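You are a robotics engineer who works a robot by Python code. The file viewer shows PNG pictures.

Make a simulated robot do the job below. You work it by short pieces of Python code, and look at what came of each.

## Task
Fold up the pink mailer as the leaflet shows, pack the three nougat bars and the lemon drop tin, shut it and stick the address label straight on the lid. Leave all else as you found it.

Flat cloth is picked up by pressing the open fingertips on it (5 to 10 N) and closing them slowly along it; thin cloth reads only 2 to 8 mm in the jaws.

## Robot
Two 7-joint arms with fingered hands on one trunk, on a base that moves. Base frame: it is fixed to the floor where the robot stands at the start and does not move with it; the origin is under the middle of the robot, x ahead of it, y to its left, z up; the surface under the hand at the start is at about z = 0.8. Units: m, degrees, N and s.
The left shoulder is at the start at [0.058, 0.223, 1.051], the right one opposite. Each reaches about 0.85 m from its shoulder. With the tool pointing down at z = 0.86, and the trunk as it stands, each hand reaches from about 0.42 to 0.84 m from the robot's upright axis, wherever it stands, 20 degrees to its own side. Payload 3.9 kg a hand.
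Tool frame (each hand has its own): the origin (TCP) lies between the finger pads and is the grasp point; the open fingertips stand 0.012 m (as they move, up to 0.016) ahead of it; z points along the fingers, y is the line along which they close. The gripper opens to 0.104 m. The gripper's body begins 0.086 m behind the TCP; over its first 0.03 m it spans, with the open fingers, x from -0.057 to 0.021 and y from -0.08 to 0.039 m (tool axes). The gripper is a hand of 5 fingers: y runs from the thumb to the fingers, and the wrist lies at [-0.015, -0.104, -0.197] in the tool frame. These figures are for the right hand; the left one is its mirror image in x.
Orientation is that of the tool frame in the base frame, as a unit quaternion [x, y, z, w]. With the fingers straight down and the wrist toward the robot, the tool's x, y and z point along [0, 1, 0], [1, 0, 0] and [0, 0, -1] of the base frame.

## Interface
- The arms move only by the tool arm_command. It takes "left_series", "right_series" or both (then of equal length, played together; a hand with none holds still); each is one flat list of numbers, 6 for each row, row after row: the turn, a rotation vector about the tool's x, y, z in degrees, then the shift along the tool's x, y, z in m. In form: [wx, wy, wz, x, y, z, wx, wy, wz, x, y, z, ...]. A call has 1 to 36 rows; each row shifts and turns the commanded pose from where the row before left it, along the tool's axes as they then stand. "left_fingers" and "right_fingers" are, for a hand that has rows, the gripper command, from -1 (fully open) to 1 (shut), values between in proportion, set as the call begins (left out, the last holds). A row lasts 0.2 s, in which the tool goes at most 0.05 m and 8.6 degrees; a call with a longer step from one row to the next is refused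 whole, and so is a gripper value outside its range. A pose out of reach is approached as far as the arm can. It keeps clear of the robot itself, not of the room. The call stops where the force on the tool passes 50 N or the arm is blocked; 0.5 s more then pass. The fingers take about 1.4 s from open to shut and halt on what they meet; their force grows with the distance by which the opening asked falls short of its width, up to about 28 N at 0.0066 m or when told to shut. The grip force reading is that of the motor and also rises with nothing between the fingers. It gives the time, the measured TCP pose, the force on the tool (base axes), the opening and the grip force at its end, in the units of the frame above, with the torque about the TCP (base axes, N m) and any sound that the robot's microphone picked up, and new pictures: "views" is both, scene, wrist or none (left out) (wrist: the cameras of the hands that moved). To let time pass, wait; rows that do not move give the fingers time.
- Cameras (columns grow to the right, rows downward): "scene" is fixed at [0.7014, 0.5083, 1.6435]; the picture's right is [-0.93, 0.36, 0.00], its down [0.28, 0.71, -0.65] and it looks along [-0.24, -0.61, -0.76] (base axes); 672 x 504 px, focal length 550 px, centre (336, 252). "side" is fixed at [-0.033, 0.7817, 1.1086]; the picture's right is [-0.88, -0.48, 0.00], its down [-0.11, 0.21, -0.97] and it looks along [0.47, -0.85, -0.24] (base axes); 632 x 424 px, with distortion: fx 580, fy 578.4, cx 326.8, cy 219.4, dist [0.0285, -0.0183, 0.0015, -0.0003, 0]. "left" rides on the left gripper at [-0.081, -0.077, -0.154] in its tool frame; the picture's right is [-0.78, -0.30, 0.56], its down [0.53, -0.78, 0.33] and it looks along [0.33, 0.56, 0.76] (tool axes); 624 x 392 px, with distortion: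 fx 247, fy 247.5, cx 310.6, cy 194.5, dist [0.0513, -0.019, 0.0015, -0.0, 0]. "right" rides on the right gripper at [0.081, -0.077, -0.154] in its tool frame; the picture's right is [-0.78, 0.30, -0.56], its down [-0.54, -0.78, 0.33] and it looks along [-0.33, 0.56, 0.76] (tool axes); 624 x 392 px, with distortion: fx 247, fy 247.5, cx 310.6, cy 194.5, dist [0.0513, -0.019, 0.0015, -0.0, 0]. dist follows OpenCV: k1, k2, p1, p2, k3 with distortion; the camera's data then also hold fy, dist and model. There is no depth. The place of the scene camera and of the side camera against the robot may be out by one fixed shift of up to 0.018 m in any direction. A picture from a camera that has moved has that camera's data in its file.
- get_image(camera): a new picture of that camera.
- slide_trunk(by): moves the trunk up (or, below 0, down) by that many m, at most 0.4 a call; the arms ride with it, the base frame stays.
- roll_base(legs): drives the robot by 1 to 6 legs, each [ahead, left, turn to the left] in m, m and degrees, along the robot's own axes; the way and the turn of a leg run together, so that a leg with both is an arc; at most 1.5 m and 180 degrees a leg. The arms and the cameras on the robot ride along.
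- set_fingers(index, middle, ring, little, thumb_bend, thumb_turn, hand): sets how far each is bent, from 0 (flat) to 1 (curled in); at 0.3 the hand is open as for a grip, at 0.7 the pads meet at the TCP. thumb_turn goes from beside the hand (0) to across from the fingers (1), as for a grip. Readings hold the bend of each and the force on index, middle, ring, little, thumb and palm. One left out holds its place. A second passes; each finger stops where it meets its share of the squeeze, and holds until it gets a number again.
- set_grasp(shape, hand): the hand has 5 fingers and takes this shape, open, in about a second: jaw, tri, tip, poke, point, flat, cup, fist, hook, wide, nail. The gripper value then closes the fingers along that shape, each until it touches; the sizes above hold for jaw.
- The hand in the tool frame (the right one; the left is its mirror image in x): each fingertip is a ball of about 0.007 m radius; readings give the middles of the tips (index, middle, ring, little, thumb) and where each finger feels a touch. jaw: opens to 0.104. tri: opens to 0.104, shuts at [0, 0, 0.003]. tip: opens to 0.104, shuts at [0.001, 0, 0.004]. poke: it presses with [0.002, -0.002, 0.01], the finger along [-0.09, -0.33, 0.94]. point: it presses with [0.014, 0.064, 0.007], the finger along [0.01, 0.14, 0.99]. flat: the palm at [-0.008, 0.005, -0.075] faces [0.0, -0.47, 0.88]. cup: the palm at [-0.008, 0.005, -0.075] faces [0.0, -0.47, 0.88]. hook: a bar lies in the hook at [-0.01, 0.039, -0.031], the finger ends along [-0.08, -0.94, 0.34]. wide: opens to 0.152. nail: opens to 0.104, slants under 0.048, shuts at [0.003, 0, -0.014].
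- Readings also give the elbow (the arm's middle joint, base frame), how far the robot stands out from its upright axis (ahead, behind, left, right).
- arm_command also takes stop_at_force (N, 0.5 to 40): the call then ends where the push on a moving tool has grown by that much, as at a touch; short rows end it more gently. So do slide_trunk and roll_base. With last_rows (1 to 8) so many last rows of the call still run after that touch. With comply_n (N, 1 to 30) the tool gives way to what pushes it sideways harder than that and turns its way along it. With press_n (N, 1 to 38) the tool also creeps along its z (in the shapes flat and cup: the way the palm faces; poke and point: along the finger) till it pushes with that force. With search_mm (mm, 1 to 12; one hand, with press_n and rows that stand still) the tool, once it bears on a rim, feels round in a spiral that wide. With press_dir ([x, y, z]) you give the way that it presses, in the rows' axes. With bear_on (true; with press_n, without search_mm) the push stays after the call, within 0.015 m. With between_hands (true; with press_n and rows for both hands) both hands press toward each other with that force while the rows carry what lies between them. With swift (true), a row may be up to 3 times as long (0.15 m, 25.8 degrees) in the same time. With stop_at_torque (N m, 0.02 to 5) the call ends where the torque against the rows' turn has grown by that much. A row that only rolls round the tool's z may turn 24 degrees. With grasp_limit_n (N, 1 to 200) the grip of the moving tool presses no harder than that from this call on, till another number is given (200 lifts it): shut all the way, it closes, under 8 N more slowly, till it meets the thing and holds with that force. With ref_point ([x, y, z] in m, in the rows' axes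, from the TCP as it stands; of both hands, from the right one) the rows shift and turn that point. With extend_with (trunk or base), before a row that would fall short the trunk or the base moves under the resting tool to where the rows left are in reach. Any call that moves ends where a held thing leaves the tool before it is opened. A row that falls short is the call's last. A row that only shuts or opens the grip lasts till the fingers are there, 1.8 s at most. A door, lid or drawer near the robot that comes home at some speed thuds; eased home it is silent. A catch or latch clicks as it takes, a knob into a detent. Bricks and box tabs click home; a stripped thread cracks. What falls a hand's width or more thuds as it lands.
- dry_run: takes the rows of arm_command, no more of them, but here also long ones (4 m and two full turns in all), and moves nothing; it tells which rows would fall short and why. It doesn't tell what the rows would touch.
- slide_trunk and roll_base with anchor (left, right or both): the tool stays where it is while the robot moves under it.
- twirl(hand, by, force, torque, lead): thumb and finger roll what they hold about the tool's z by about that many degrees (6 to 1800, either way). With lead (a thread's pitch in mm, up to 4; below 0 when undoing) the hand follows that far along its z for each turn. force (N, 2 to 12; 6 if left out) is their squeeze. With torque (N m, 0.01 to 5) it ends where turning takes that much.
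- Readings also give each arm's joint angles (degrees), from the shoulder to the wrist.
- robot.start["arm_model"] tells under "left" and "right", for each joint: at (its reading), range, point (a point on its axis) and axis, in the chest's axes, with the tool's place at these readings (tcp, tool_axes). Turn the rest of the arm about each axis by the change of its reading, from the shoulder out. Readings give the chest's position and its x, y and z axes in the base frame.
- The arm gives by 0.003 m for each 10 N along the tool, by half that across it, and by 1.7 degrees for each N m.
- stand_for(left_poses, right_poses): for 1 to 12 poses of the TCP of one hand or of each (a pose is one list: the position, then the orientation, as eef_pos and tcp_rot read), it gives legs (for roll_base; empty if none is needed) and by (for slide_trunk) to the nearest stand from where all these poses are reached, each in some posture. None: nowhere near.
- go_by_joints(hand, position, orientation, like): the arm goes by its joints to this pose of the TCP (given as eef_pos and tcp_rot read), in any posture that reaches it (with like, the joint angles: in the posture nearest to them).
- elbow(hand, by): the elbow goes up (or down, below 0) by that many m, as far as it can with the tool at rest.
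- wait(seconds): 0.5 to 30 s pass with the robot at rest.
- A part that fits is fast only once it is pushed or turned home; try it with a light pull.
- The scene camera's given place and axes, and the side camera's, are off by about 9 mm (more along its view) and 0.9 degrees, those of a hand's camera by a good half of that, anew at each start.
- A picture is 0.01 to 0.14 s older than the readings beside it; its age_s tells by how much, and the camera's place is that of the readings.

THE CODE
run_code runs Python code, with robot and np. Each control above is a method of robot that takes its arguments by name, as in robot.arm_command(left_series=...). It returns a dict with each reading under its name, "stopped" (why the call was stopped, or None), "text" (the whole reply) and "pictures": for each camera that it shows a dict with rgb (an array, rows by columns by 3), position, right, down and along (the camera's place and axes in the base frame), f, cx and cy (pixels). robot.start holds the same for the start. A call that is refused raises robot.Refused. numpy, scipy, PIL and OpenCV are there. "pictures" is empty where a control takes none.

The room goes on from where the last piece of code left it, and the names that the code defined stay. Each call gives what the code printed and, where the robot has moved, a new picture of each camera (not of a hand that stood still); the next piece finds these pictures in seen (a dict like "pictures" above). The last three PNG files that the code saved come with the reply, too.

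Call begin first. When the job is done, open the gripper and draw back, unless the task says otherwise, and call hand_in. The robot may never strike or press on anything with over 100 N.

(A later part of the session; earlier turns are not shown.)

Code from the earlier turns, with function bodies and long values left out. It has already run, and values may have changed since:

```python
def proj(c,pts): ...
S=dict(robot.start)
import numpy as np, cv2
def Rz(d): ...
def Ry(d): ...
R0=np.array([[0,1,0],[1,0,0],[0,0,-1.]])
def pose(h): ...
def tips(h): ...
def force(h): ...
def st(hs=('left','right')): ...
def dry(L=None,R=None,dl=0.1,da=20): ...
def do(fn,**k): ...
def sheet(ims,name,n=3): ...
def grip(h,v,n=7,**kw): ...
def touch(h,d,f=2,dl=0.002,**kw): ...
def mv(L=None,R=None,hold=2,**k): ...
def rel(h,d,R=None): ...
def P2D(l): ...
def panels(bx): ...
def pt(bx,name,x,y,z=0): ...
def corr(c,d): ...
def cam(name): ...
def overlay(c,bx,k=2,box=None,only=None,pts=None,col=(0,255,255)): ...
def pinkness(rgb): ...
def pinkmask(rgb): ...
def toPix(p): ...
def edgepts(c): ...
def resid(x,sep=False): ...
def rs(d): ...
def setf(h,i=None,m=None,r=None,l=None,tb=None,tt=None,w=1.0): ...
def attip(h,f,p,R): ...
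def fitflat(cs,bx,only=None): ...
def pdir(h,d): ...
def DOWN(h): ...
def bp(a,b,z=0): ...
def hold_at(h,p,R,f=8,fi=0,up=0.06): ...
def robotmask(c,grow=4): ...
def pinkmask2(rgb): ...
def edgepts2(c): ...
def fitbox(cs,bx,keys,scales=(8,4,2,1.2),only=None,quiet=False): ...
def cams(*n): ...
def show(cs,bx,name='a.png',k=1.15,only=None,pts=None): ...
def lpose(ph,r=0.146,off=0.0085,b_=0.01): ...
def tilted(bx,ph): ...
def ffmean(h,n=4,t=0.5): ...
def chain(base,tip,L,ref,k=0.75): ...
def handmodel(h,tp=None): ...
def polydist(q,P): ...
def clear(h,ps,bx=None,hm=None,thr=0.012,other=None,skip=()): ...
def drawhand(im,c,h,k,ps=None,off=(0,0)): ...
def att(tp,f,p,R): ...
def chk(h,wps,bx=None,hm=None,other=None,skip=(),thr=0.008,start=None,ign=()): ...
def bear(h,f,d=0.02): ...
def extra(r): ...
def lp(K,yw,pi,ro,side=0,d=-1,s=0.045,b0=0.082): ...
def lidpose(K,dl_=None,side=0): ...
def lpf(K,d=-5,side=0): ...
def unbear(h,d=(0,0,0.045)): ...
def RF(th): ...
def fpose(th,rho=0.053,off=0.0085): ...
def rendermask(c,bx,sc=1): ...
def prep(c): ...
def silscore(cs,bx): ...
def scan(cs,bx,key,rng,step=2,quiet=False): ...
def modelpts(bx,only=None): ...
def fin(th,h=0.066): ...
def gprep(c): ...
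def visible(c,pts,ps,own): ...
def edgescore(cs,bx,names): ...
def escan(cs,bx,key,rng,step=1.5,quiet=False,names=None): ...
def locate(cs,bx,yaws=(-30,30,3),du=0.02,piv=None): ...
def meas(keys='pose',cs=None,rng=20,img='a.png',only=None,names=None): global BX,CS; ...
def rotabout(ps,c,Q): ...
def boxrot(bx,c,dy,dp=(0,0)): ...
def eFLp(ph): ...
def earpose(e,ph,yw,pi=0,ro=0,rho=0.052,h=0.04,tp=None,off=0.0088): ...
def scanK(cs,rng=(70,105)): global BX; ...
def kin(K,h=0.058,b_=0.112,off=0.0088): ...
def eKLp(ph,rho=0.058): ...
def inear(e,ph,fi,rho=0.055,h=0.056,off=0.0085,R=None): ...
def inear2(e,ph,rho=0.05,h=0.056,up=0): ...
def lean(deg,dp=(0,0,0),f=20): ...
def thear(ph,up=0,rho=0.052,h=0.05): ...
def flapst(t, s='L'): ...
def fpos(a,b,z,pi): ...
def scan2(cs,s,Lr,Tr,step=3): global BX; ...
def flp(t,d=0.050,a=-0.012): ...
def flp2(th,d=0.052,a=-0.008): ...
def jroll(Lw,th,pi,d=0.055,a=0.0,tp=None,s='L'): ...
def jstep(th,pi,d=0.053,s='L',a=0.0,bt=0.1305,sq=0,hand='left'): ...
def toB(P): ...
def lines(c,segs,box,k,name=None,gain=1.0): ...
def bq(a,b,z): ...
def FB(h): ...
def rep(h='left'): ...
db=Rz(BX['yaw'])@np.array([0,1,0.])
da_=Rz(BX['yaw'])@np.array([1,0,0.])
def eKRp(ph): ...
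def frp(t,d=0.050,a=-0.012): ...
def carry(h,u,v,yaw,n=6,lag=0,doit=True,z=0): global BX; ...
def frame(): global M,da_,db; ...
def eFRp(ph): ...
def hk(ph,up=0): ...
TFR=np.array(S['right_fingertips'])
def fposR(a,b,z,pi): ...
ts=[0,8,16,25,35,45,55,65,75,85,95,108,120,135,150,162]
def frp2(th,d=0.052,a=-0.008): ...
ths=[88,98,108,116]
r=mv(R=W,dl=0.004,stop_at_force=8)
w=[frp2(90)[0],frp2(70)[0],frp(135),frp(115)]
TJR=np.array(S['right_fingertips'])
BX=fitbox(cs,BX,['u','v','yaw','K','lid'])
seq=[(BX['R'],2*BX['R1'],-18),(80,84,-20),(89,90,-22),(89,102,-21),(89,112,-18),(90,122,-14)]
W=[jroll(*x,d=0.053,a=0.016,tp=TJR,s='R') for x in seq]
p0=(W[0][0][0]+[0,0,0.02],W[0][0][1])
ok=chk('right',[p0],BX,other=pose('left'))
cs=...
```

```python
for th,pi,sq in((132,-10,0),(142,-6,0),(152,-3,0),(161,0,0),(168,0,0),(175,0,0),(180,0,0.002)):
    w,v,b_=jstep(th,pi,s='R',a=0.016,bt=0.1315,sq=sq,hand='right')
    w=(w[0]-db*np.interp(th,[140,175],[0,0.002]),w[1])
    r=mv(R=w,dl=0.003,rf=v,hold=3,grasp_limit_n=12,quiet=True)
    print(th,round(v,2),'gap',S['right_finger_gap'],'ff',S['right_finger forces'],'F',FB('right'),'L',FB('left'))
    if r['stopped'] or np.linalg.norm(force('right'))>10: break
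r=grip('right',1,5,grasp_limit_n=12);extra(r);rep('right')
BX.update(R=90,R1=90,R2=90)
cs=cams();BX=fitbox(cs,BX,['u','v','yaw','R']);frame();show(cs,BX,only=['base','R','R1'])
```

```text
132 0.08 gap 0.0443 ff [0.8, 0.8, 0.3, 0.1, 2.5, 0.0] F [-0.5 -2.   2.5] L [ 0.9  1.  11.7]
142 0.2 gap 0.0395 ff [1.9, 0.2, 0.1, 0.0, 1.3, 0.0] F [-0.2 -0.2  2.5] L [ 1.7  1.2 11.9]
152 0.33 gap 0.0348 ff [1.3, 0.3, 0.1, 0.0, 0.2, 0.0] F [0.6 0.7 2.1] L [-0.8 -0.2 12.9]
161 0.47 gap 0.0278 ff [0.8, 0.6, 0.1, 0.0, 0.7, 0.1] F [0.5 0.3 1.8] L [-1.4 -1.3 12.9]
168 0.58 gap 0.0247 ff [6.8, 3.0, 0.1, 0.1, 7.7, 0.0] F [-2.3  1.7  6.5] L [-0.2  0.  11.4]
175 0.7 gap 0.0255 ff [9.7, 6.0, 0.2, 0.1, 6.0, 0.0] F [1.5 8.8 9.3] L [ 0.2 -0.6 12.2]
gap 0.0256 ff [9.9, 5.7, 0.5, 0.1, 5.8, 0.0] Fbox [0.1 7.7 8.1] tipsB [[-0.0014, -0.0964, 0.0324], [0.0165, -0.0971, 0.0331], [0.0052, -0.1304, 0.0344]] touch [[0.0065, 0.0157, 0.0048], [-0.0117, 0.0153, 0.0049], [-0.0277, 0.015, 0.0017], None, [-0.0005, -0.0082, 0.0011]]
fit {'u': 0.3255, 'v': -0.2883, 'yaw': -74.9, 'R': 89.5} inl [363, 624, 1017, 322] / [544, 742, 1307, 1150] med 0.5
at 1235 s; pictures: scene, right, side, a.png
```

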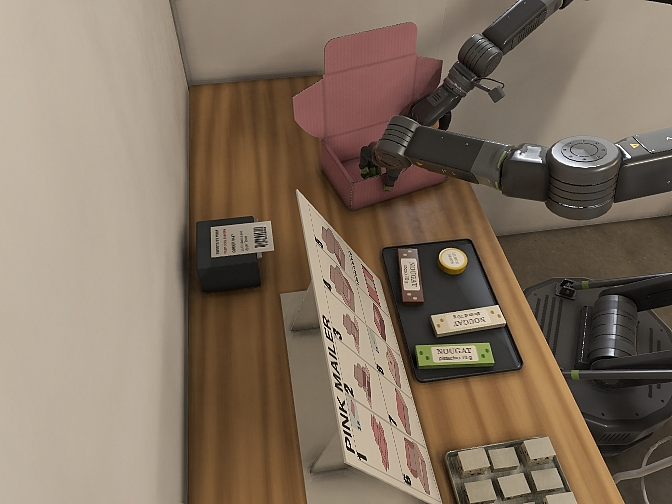

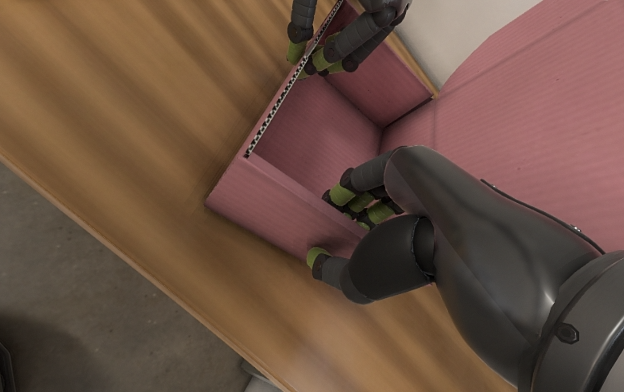

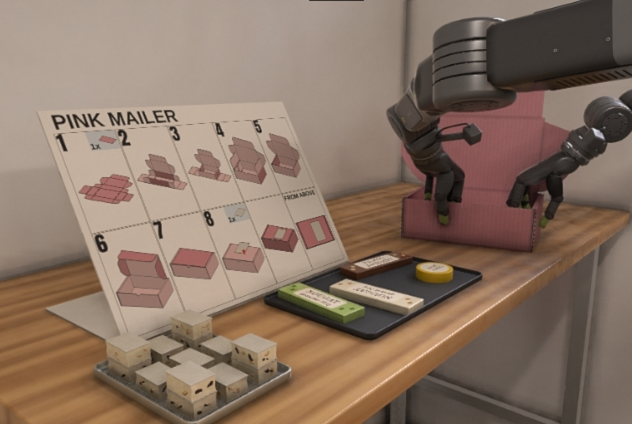

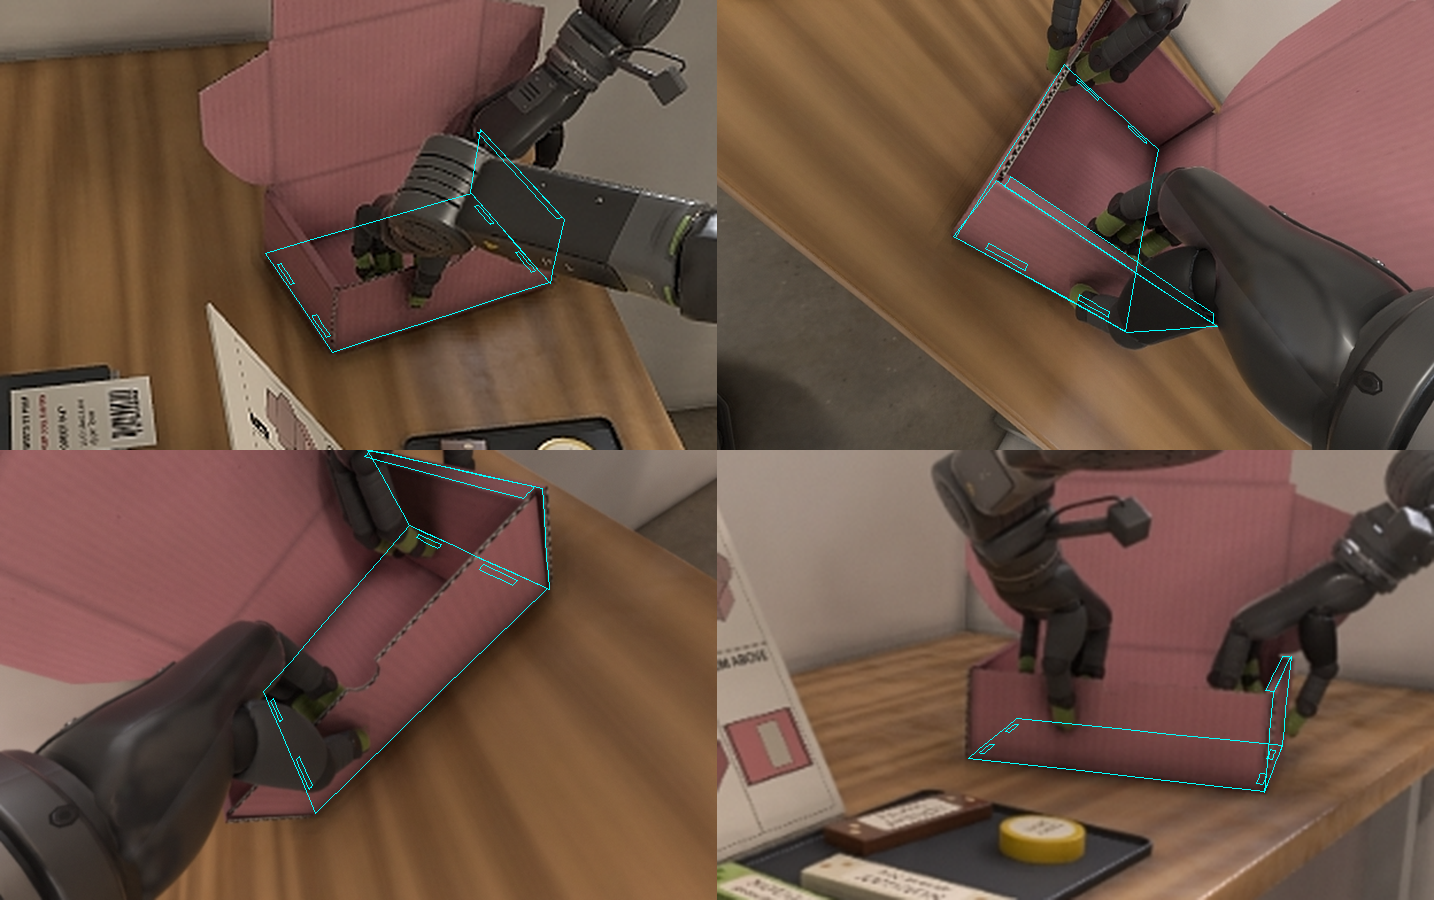

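```python
def thick(h):
    t=S[h+'_fingertips'];return round((t[0][1]+t[1][1])/2-t[4][1]-0.009,4)
for i in range(5):
    r=mv(R=rel('right',db*(0.001 if i<2 else 0)+[0,0,0.0025]),dl=0.001,rf=1,hold=3,grasp_limit_n=14,quiet=True)
    print(i,'thick',thick('right'),'ff',S['right_finger forces'],'F',FB('right'),'L',FB('left'),toB(tips('right')[1]).round(4))
    if thick('right')<0.0115 or FB('right')[2]<-7: break
cs=cams();lines(cs[2],[],(270,0,500,150),6,'a.png',1.8)
```

```text
0 thick 0.0238 ff [8.6, 5.1, 1.4, 0.1, 7.8, 0.0] F [0.2 6.4 5.2] L [ 1.  -1.3 12.6] [[ 0.0149 -0.0975  0.0324]]
1 thick 0.0238 ff [8.3, 4.5, 1.3, 0.0, 7.5, 0.0] F [-0.9  6.3  2. ] L [ 0.3 -2.2 12.6] [[ 0.0147 -0.098   0.0326]]
2 thick 0.0247 ff [7.6, 3.9, 1.1, 0.0, 6.8, 0.1] F [-0.5  6.2 -0.8] L [ 0.4 -3.2 12.9] [[ 0.0146 -0.0989  0.0331]]
3 thick 0.0247 ff [6.8, 3.2, 1.0, 0.0, 6.9, 0.1] F [-1.2  5.5 -0.2] L [-0.9 -3.3 12.4] [[ 0.0146 -0.0995  0.0358]]
4 thick 0.024 ff [7.3, 4.1, 0.7, 0.1, 7.8, 0.0] F [-1.5  5.   0. ] L [-1.9 -3.7 12.4] [[ 0.016  -0.0989  0.0367]]
at 1242 s; pictures: scene, right, side, a.png
```

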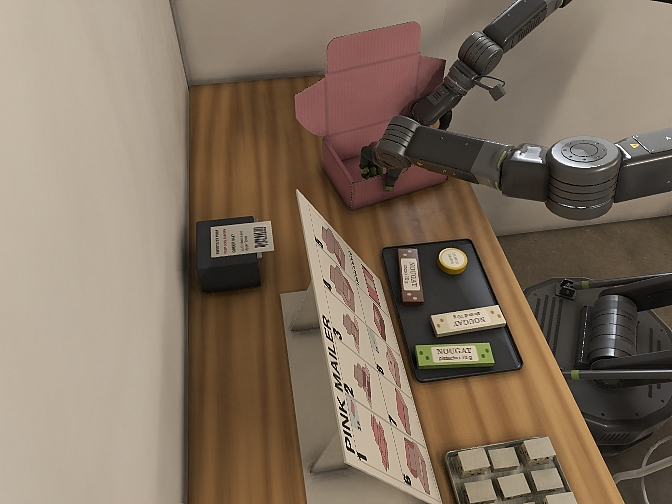

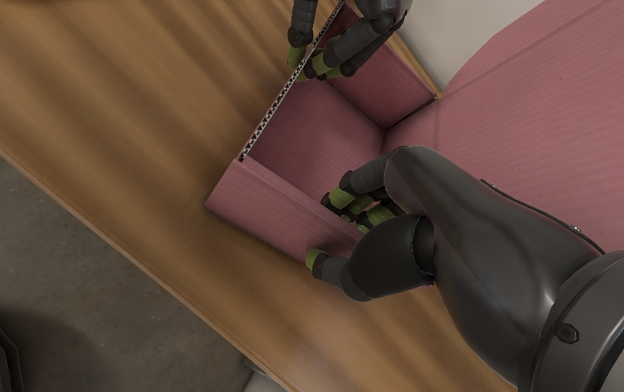

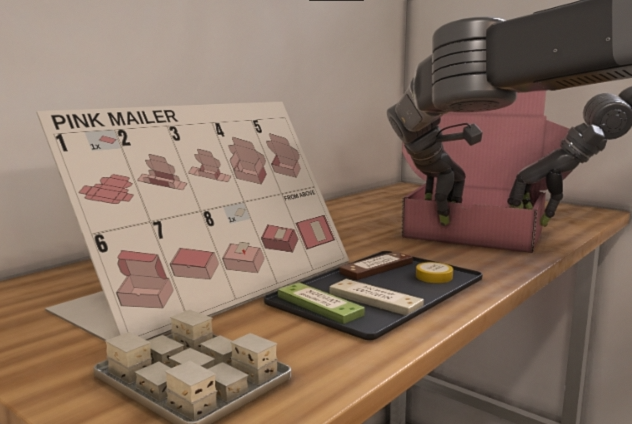

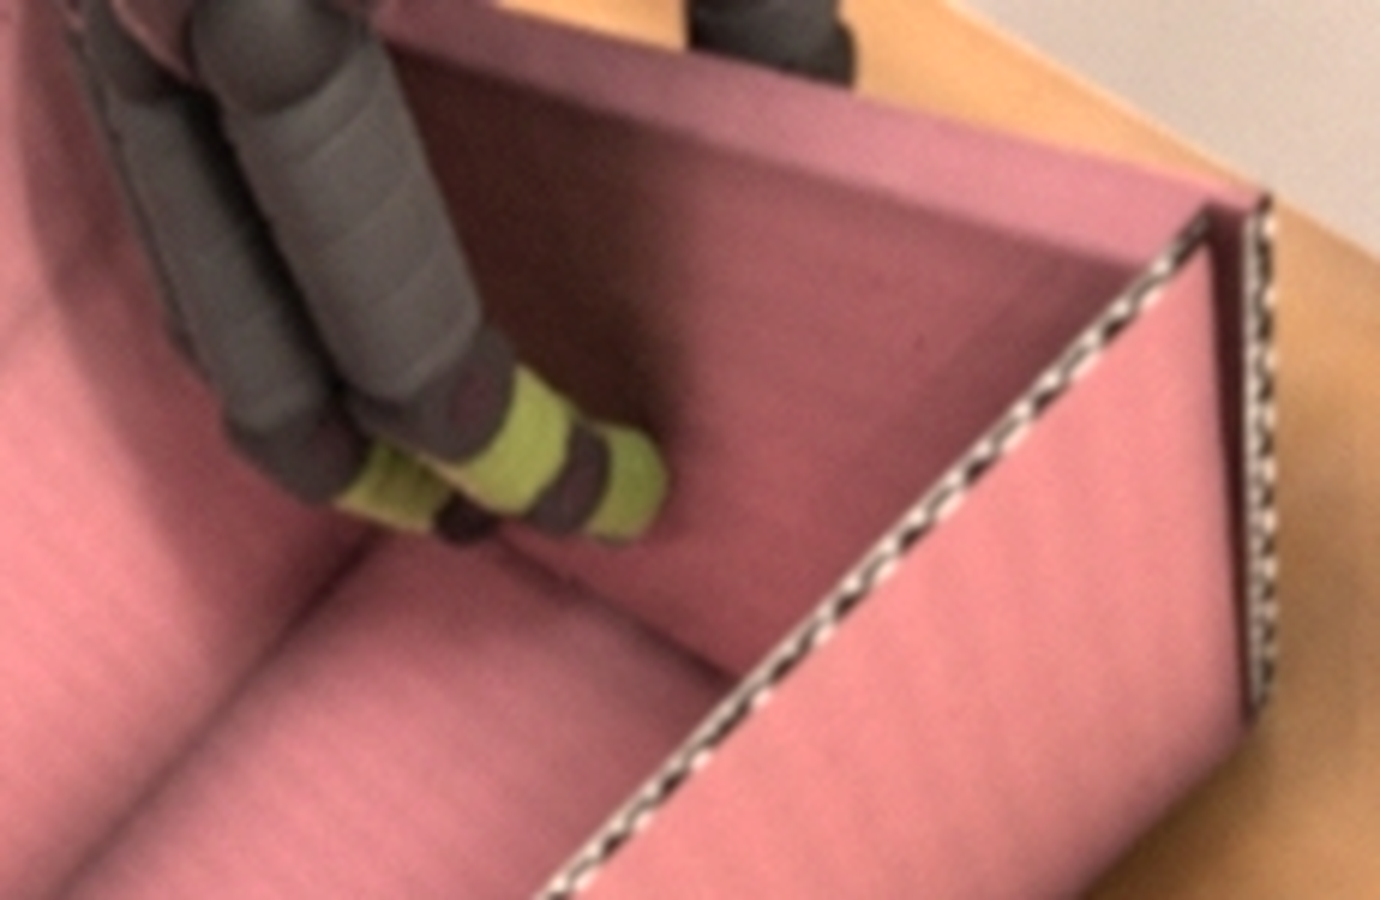

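```python
grip('right',0.35,5)
RJ=Rz(BX['yaw']+90)@R0
def jp(b_,z,pi): return (bp(0.006,b_,z),Rz(BX['yaw']+90)@Ry(pi)@R0)
print(toB(pose('right')[0]))
mv(R=jp(-0.1105,0.027,7),dl=0.003,da=2,hold=3,quiet=True);rep('right')
r=grip('right',1,7,grasp_limit_n=200);extra(r);print('thick',thick('right'));rep('right')
for pi in(3,-1,-5,-9):
    dz=np.clip(FB('right')[2]-1,-3,3)*0.0006;dbb=np.clip(FB('right')[1],-4,4)*0.0005
    p=pose('right')[0]+db*dbb+[0,0,dz]
    r=mv(R=(p,Rz(BX['yaw']+90)@Ry(pi)@R0),dl=0.001,da=1.5,hold=3,quiet=True)
    print(pi,'thick',thick('right'),'ff',S['right_finger forces'],'F',FB('right'),'L',FB('left'),toB(tips('right')[1]).round(4))
    if thick('right')<0.0105: break
cs=cams();lines(cs[2],[],(270,0,500,150),6,'a.png',1.8)
```

```text
[[ 0.00494748 -0.11735437  0.0405    ]]
gap 0.0347 ff [0.6, 0.3, 0.1, 0.0, 0.0, 0.0] Fbox [0.4 1.3 0.7] tipsB [[0.0004, -0.0901, 0.0226], [0.0175, -0.0897, 0.023], [0.0067, -0.1381, 0.0302]] touch [[0.0054, 0.0191, 0.0074], [-0.0115, 0.0174, 0.0072], None, None, None]
thick 0.0106
gap 0.0125 ff [9.0, 4.3, 1.6, 0.0, 21.0, 0.1] Fbox [ 1.3 -5.7  0.3] tipsB [[0.0038, -0.1048, 0.0241], [0.0196, -0.1036, 0.0233], [0.0101, -0.1235, 0.0268]] touch [[0.0048, 0.0059, 0.003], [-0.0109, 0.0071, 0.0034], [-0.027, 0.0059, -0.0013], None, [-0.0011, -0.0037, -0.0004]]
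3 thick 0.0105 ff [9.5, 4.7, 2.8, 0.5, 21.2, 0.1] F [ 3.6 -3.5 -0.7] L [-0.2  3.8 11.7] [[ 0.0186 -0.104   0.0233]]
-1 thick 0.0093 ff [9.7, 4.7, 3.3, 1.6, 22.2, 0.1] F [ 2.3 -3.3  2.3] L [-0.3  5.2 11.3] [[ 0.0182 -0.1054  0.0244]]
at 1252 s; pictures: scene, right, left, side, a.png
```

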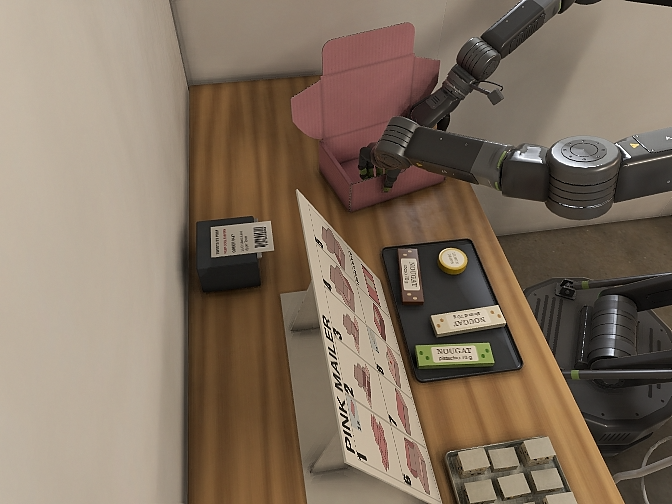

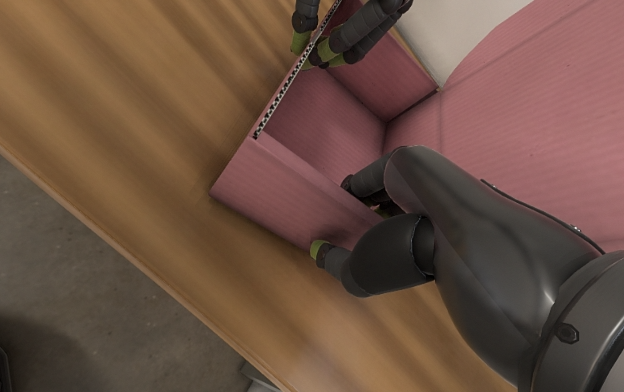

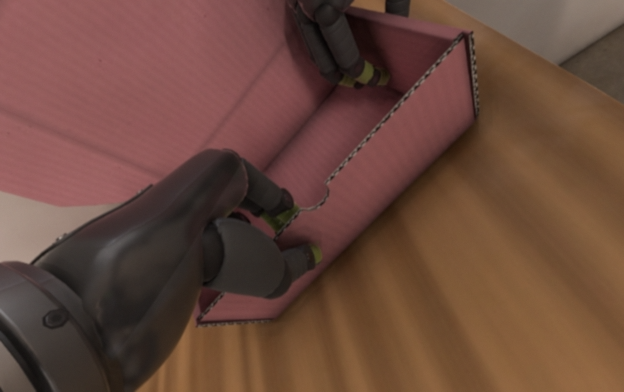

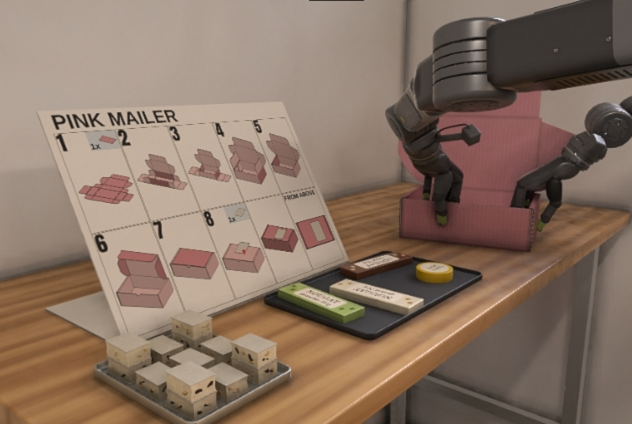

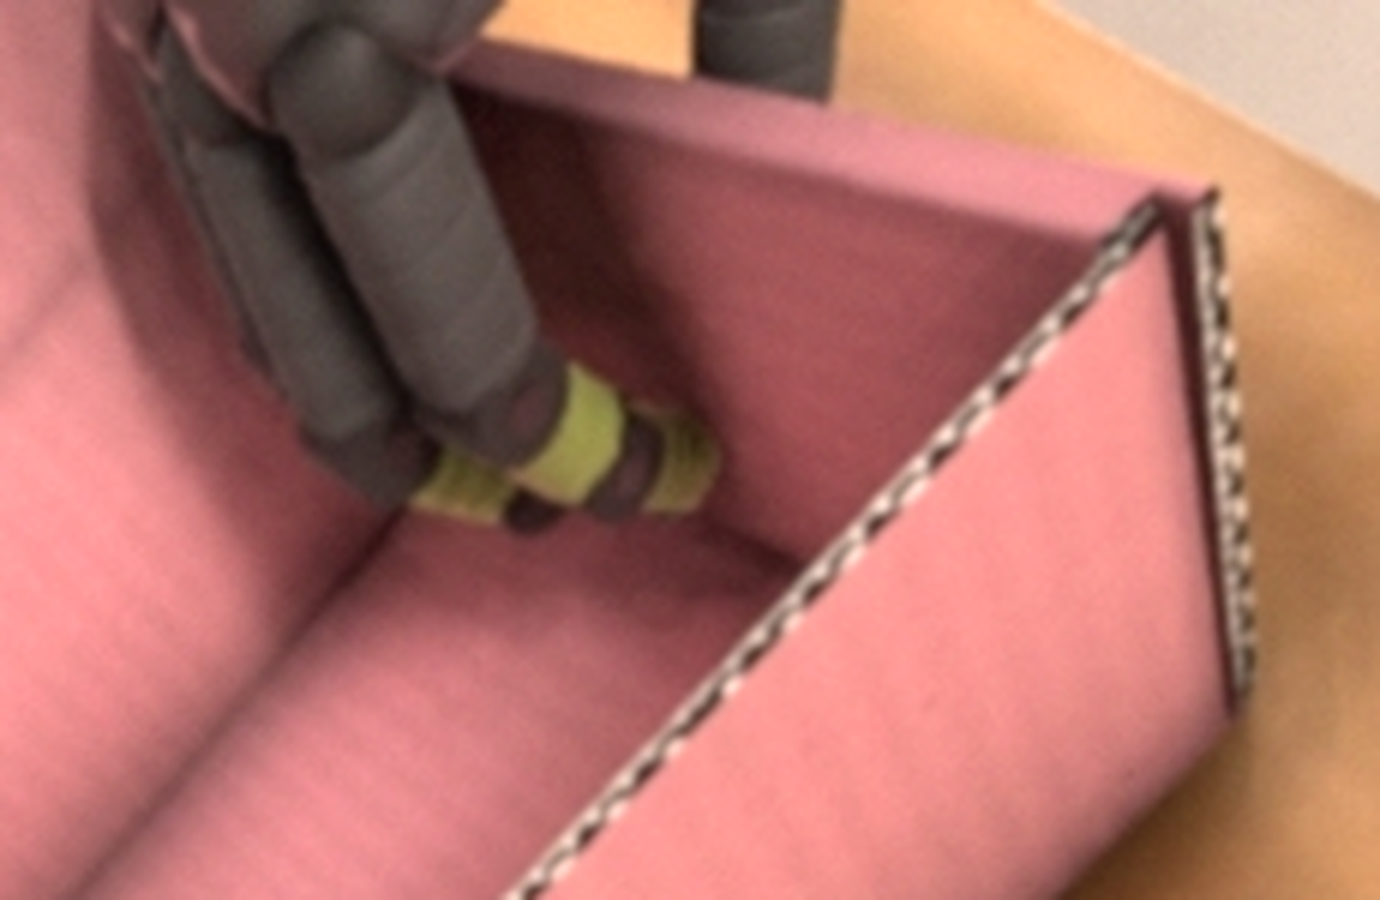

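```python
grip('left',0.25,6)
mv(L=rel('left',[0,0,0.085]),dl=0.012,quiet=True)
do('set_grasp',shape='poke',hand='left');do('wait',seconds=1)
rep('right')
cs=cams();BX=fitbox(cs,BX,['u','v','yaw','R','K','lid']);frame()
RP=Rz(BX['yaw']-2)@Ry(-22)@R0
w=[attip('left',0,bp(-0.085,-0.03,0.135),RP),attip('left',0,bp(-0.065,-0.1175,0.125),RP),attip('left',0,bp(-0.058,-0.1175,0.096),RP)]
ok=chk('left',w,BX,other=pose('right'),thr=0.005)
r=dry(L=w)
def aim(h,only):
    global cs,BX
    cs=cams();BX=fitbox(cs,BX,['u','v','yaw']);frame();print(toB(tips(h)[0]))
    ims=[]
    for c in cs:
        q=proj(c,[tips(h)[0]])[0];k=6 if c['name'] in('scene','side') else 3.5;hw,hh=360/k,230/k
        ims.append(overlay(c,BX,k=k,box=(int(q[0]-hw),int(q[1]-hh),int(q[0]+hw),int(q[1]+hh)),pts=[tips(h)[0],tips(h)[0]-[0,0,0.014]],only=only))
    sheet(ims,'a.png',2)
if ok and 'fall short' not in r['text']:
    mv(L=w,dl=0.02);aim('left',['R1'])
```

```text
gap 0.0077 ff [12.5, 7.0, 2.8, 0.7, 22.7, 0.0] Fbox [-0.4  0.   3.4] tipsB [[-0.0013, -0.1055, 0.0252], [0.0158, -0.105, 0.025], [0.0063, -0.1236, 0.0247]] touch [[0.0085, 0.0058, 0.0027], [-0.0105, 0.0064, 0.0029], [-0.0287, 0.0044, -0.0004], [-0.0418, 0.0049, -0.0126], [-0.0012, -0.0029, 0.0019]]
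fit {'u': 0.3304, 'v': -0.2856, 'yaw': -76.0, 'R': 89.0, 'K': 89.3, 'lid': -4.1} inl [377, 654, 873, 295] / [550, 781, 1080, 1151] med 0.41
chk left ok
every row is in reach
left fingertips at the last pose, as now bent (base frame): [[0.153, -0.291, 0.898], [0.163, -0.268, 0.942], [0.179, -0.261, 0.949], [0.191, -0.257, 0.954], [0.149, -0.271, 0.937]]
L p [ 0.2048 -0.2557  0.9004] z [ 0.08 -0.37 -0.93] y [ 0.19 -0.91  0.38] F [-0.1  0.8 -0.1] gap 0.0 ff [0.0, 0.1, 0.0, 0.1, 0.0, 0.0] elb [0.13 0.2  1.14] q [82, 49, -101, 101, 57, -15, 26]
fit {'u': 0.3305, 'v': -0.2856, 'yaw': -76.5} inl [434, 423, 605, 302] / [604, 589, 686, 1031] med 0.45
[[-0.05677613 -0.1183652   0.0958452 ]]
at 1263 s; pictures: scene, right, left, side, a.png
```

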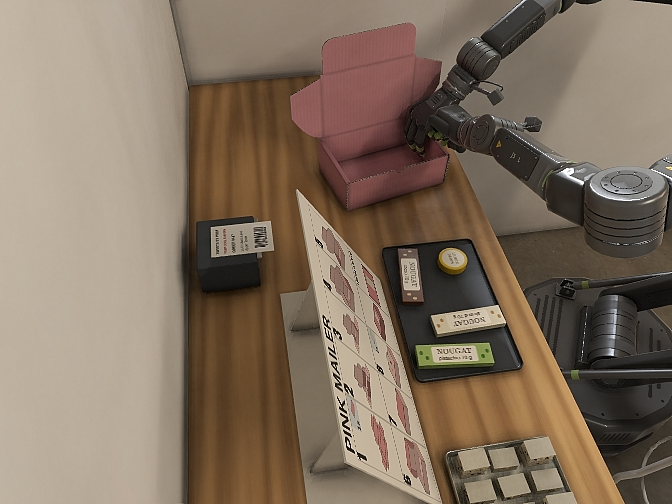

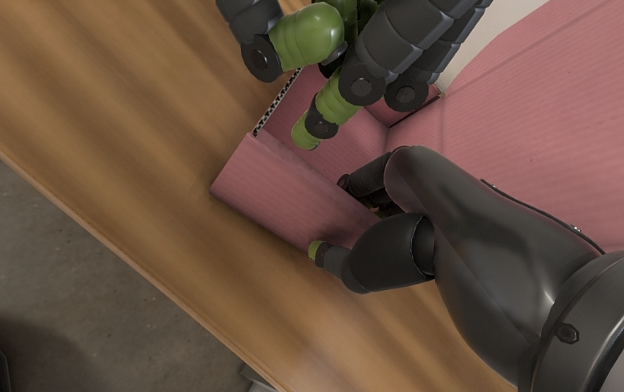

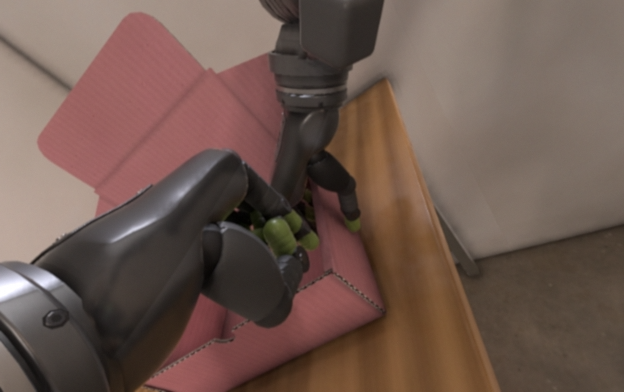

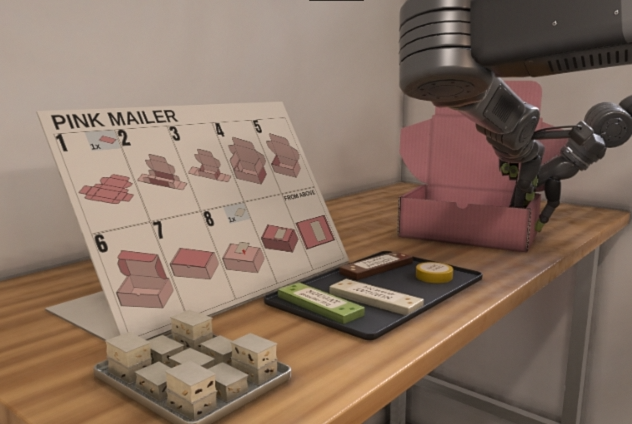

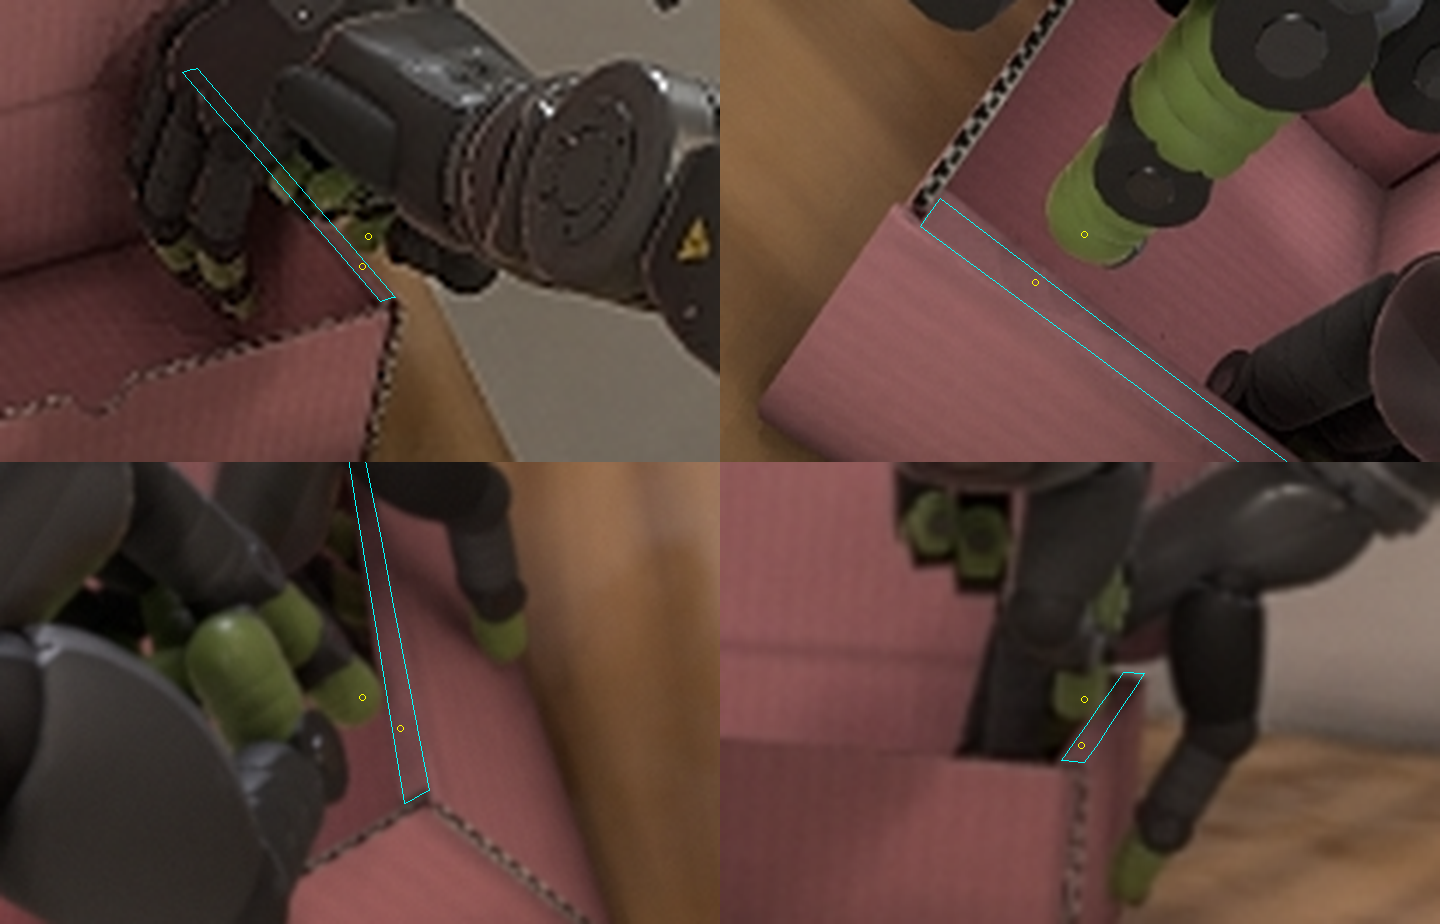

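```python
mv(L=rel('left',db*0.001),quiet=True)
r=grip('right',1,3,grasp_limit_n=11);extra(r)
touch('left',[0,0,-0.018],2,0.001)
n=0
for f in(6,12,18,24,30):
    r=mv(L=rel('left',[0,0,0]),hold=5,press_n=f,press_dir=DOWN('left'),bear_on=True,quiet=True)
    print(f,'tip',toB(tips('left')[0]).round(4),'F',FB('left'),'| right',S['right_finger forces'],FB('right'),thick('right'))
    n+=r['text'].count('click')
    if n>=2: break
cs=cams();show(cs,BX,only=[])
```

```text
STOPPED stopped in row 13 (left hand): the force on the tool changed by as much as was asked; the commanded pose now lies on the row's line, as far along as the tool got
  >> heard: click, click
6 tip [[-0.0558 -0.1163  0.0868]] F [-1.6 -0.5  7. ] | right [3.8, 2.3, 1.7, 0.9, 7.5, 0.0] [0.7 0.8 1.3] 0.011
at 1269 s; pictures: scene, left, side, a.png
```

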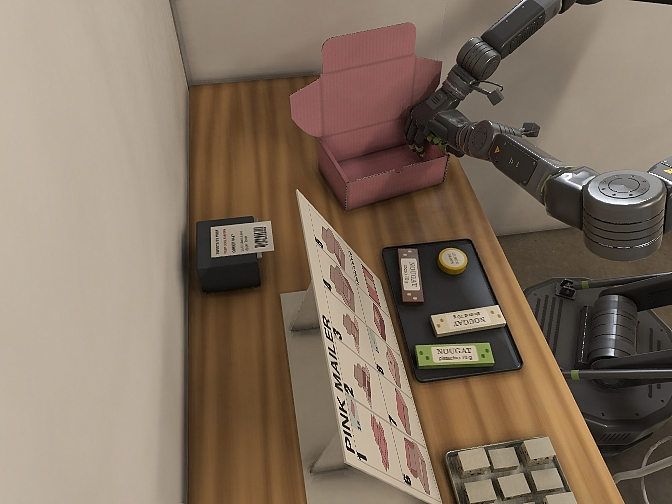

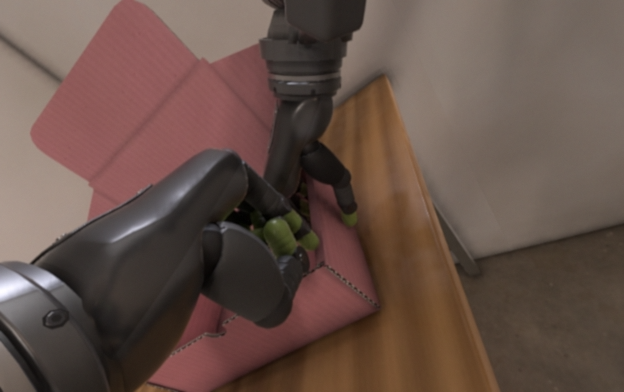

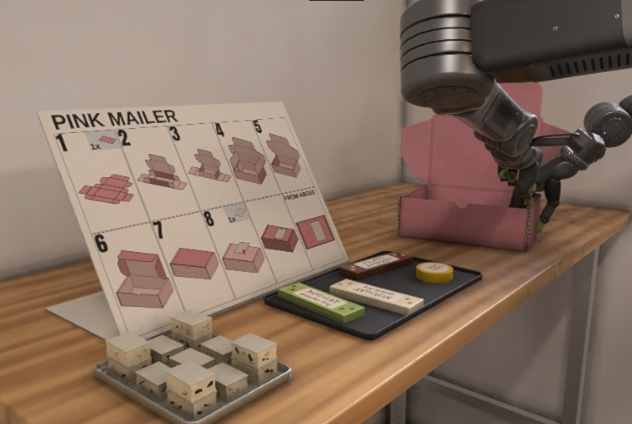

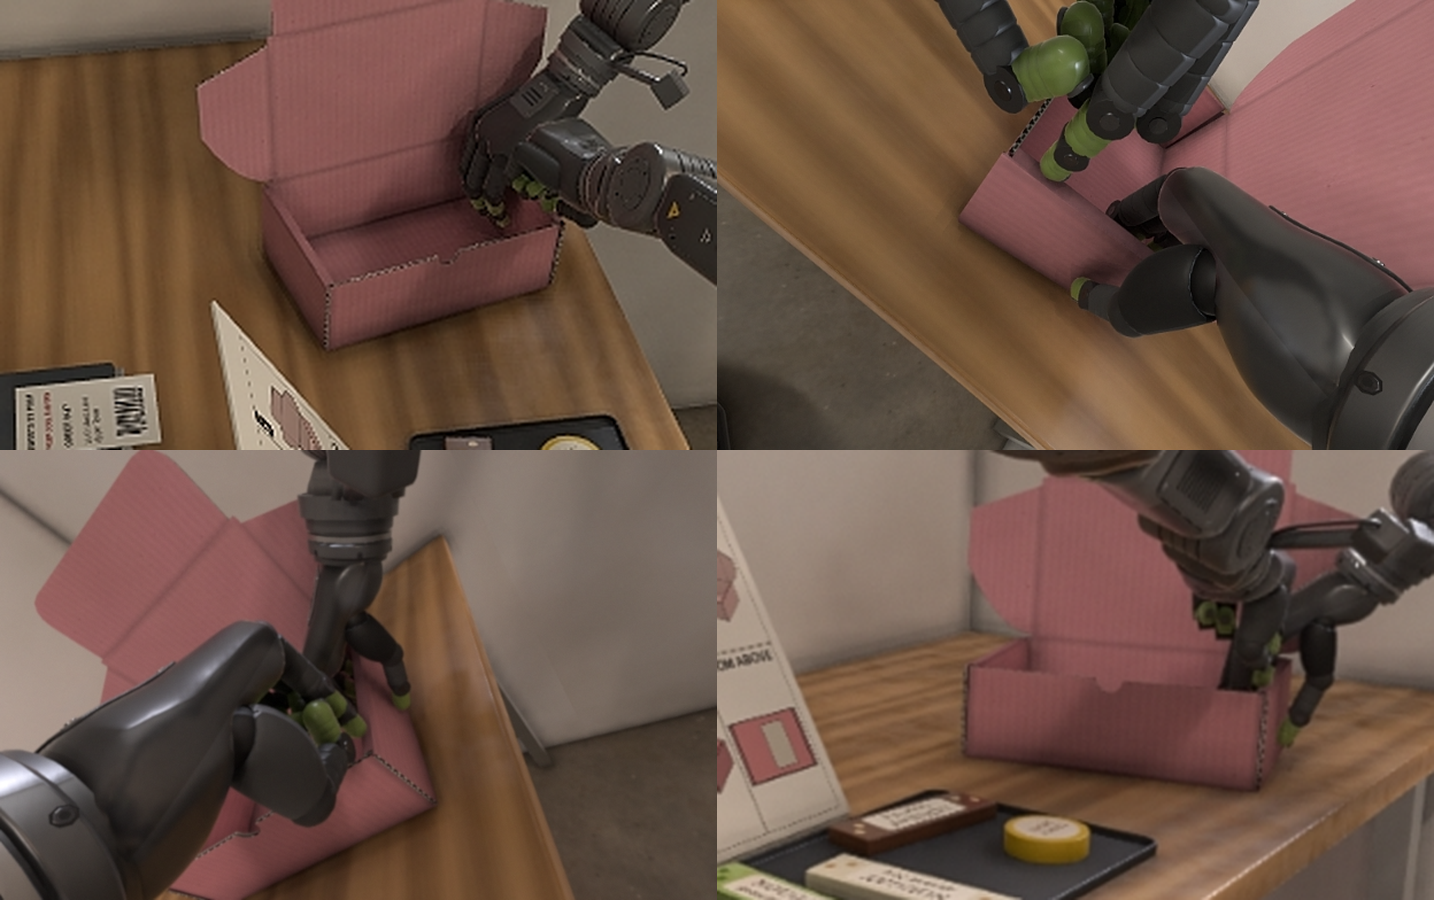

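```python
mv(L=rel('left',[0,0,0.045]),dl=0.01,quiet=True)
grip('right',1,3,grasp_limit_n=200)
mv(R=rel('right',[0,0,0]),hold=5,press_n=9,press_dir=DOWN('right'),bear_on=True)
w=[rel('left',-da_*0.03+db*0.06+[0,0,0.03]),rel('left',-da_*0.02+db*0.09+[0,0,0.10])]
chk('left',w,BX,other=pose('right'));mv(L=w,quiet=True)
do('set_grasp',shape='jaw',hand='left');grip('left',0.0,6)
cs=cams();BX=fitbox(cs,BX,['u','v','yaw','K','lid','tuck','wL','wR','F']);frame();show(cs,BX)
def tk(lam,t,pi,s=0.047,b0=-0.02,yw=-8):
    b_=dict(BX,lid=lam+90-BX['K'],tuck=t)
    return (pt(b_,'tuck',s,b0,0),Rz(BX['yaw'])@Ry(pi)@Rz(yw)@R0),b_
lam0=BX['K']+BX['lid']-90;print(lam0)
g0=tk(lam0,0,-22)[0]
w=[(g0[0]-da_*0.09+[0,0,0.03],g0[1]),(g0[0]-da_*0.005+[0,0,0.05],g0[1]),g0]
chk('left',w,BX,other=pose('right'))
seq=[(2,12,-32),(-3,30,-42),(-12,55,-52),(-25,80,-58),(-42,105,-62)]
chk('left',[tk(*x)[0] for x in seq],[tk(*x)[1] for x in seq],other=pose('right'),start=g0,skip=('tuck',))
r=dry(L=w+[tk(*x)[0] for x in seq])
```

```text
R p [ 0.2162 -0.3235  0.8277] z [ 0.02  0.01 -1.  ] y [0.96 0.26 0.03] F [-0.1  0.7  8.8] gap 0.0065 ff [16.3, 8.3, 2.6, 0.1, 25.4, 0.0] elb [-0.14 -0.46  1.15] q [88, 9, -114, 65, 85, -28, 18]
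chk left ok
fit {'u': 0.3355, 'v': -0.2964, 'yaw': -83.2, 'K': 91.3, 'lid': -6.1, 'tuck': -5.0, 'wL': -5.4, 'wR': -36.0, 'F': 93.0} inl [358, 655, 736, 301] / [543, 730, 877, 1084] med 0.38
-4.841826134636534
chk left ok
chk left ok
every row is in reach
left fingertips at the last pose, as now bent (base frame): [[0.238, -0.503, 1.041], [0.254, -0.506, 1.043], [0.27, -0.504, 1.048], [0.286, -0.496, 1.058], [0.255, -0.473, 0.984]]
at 1278 s; pictures: scene, left, side, a.png
```

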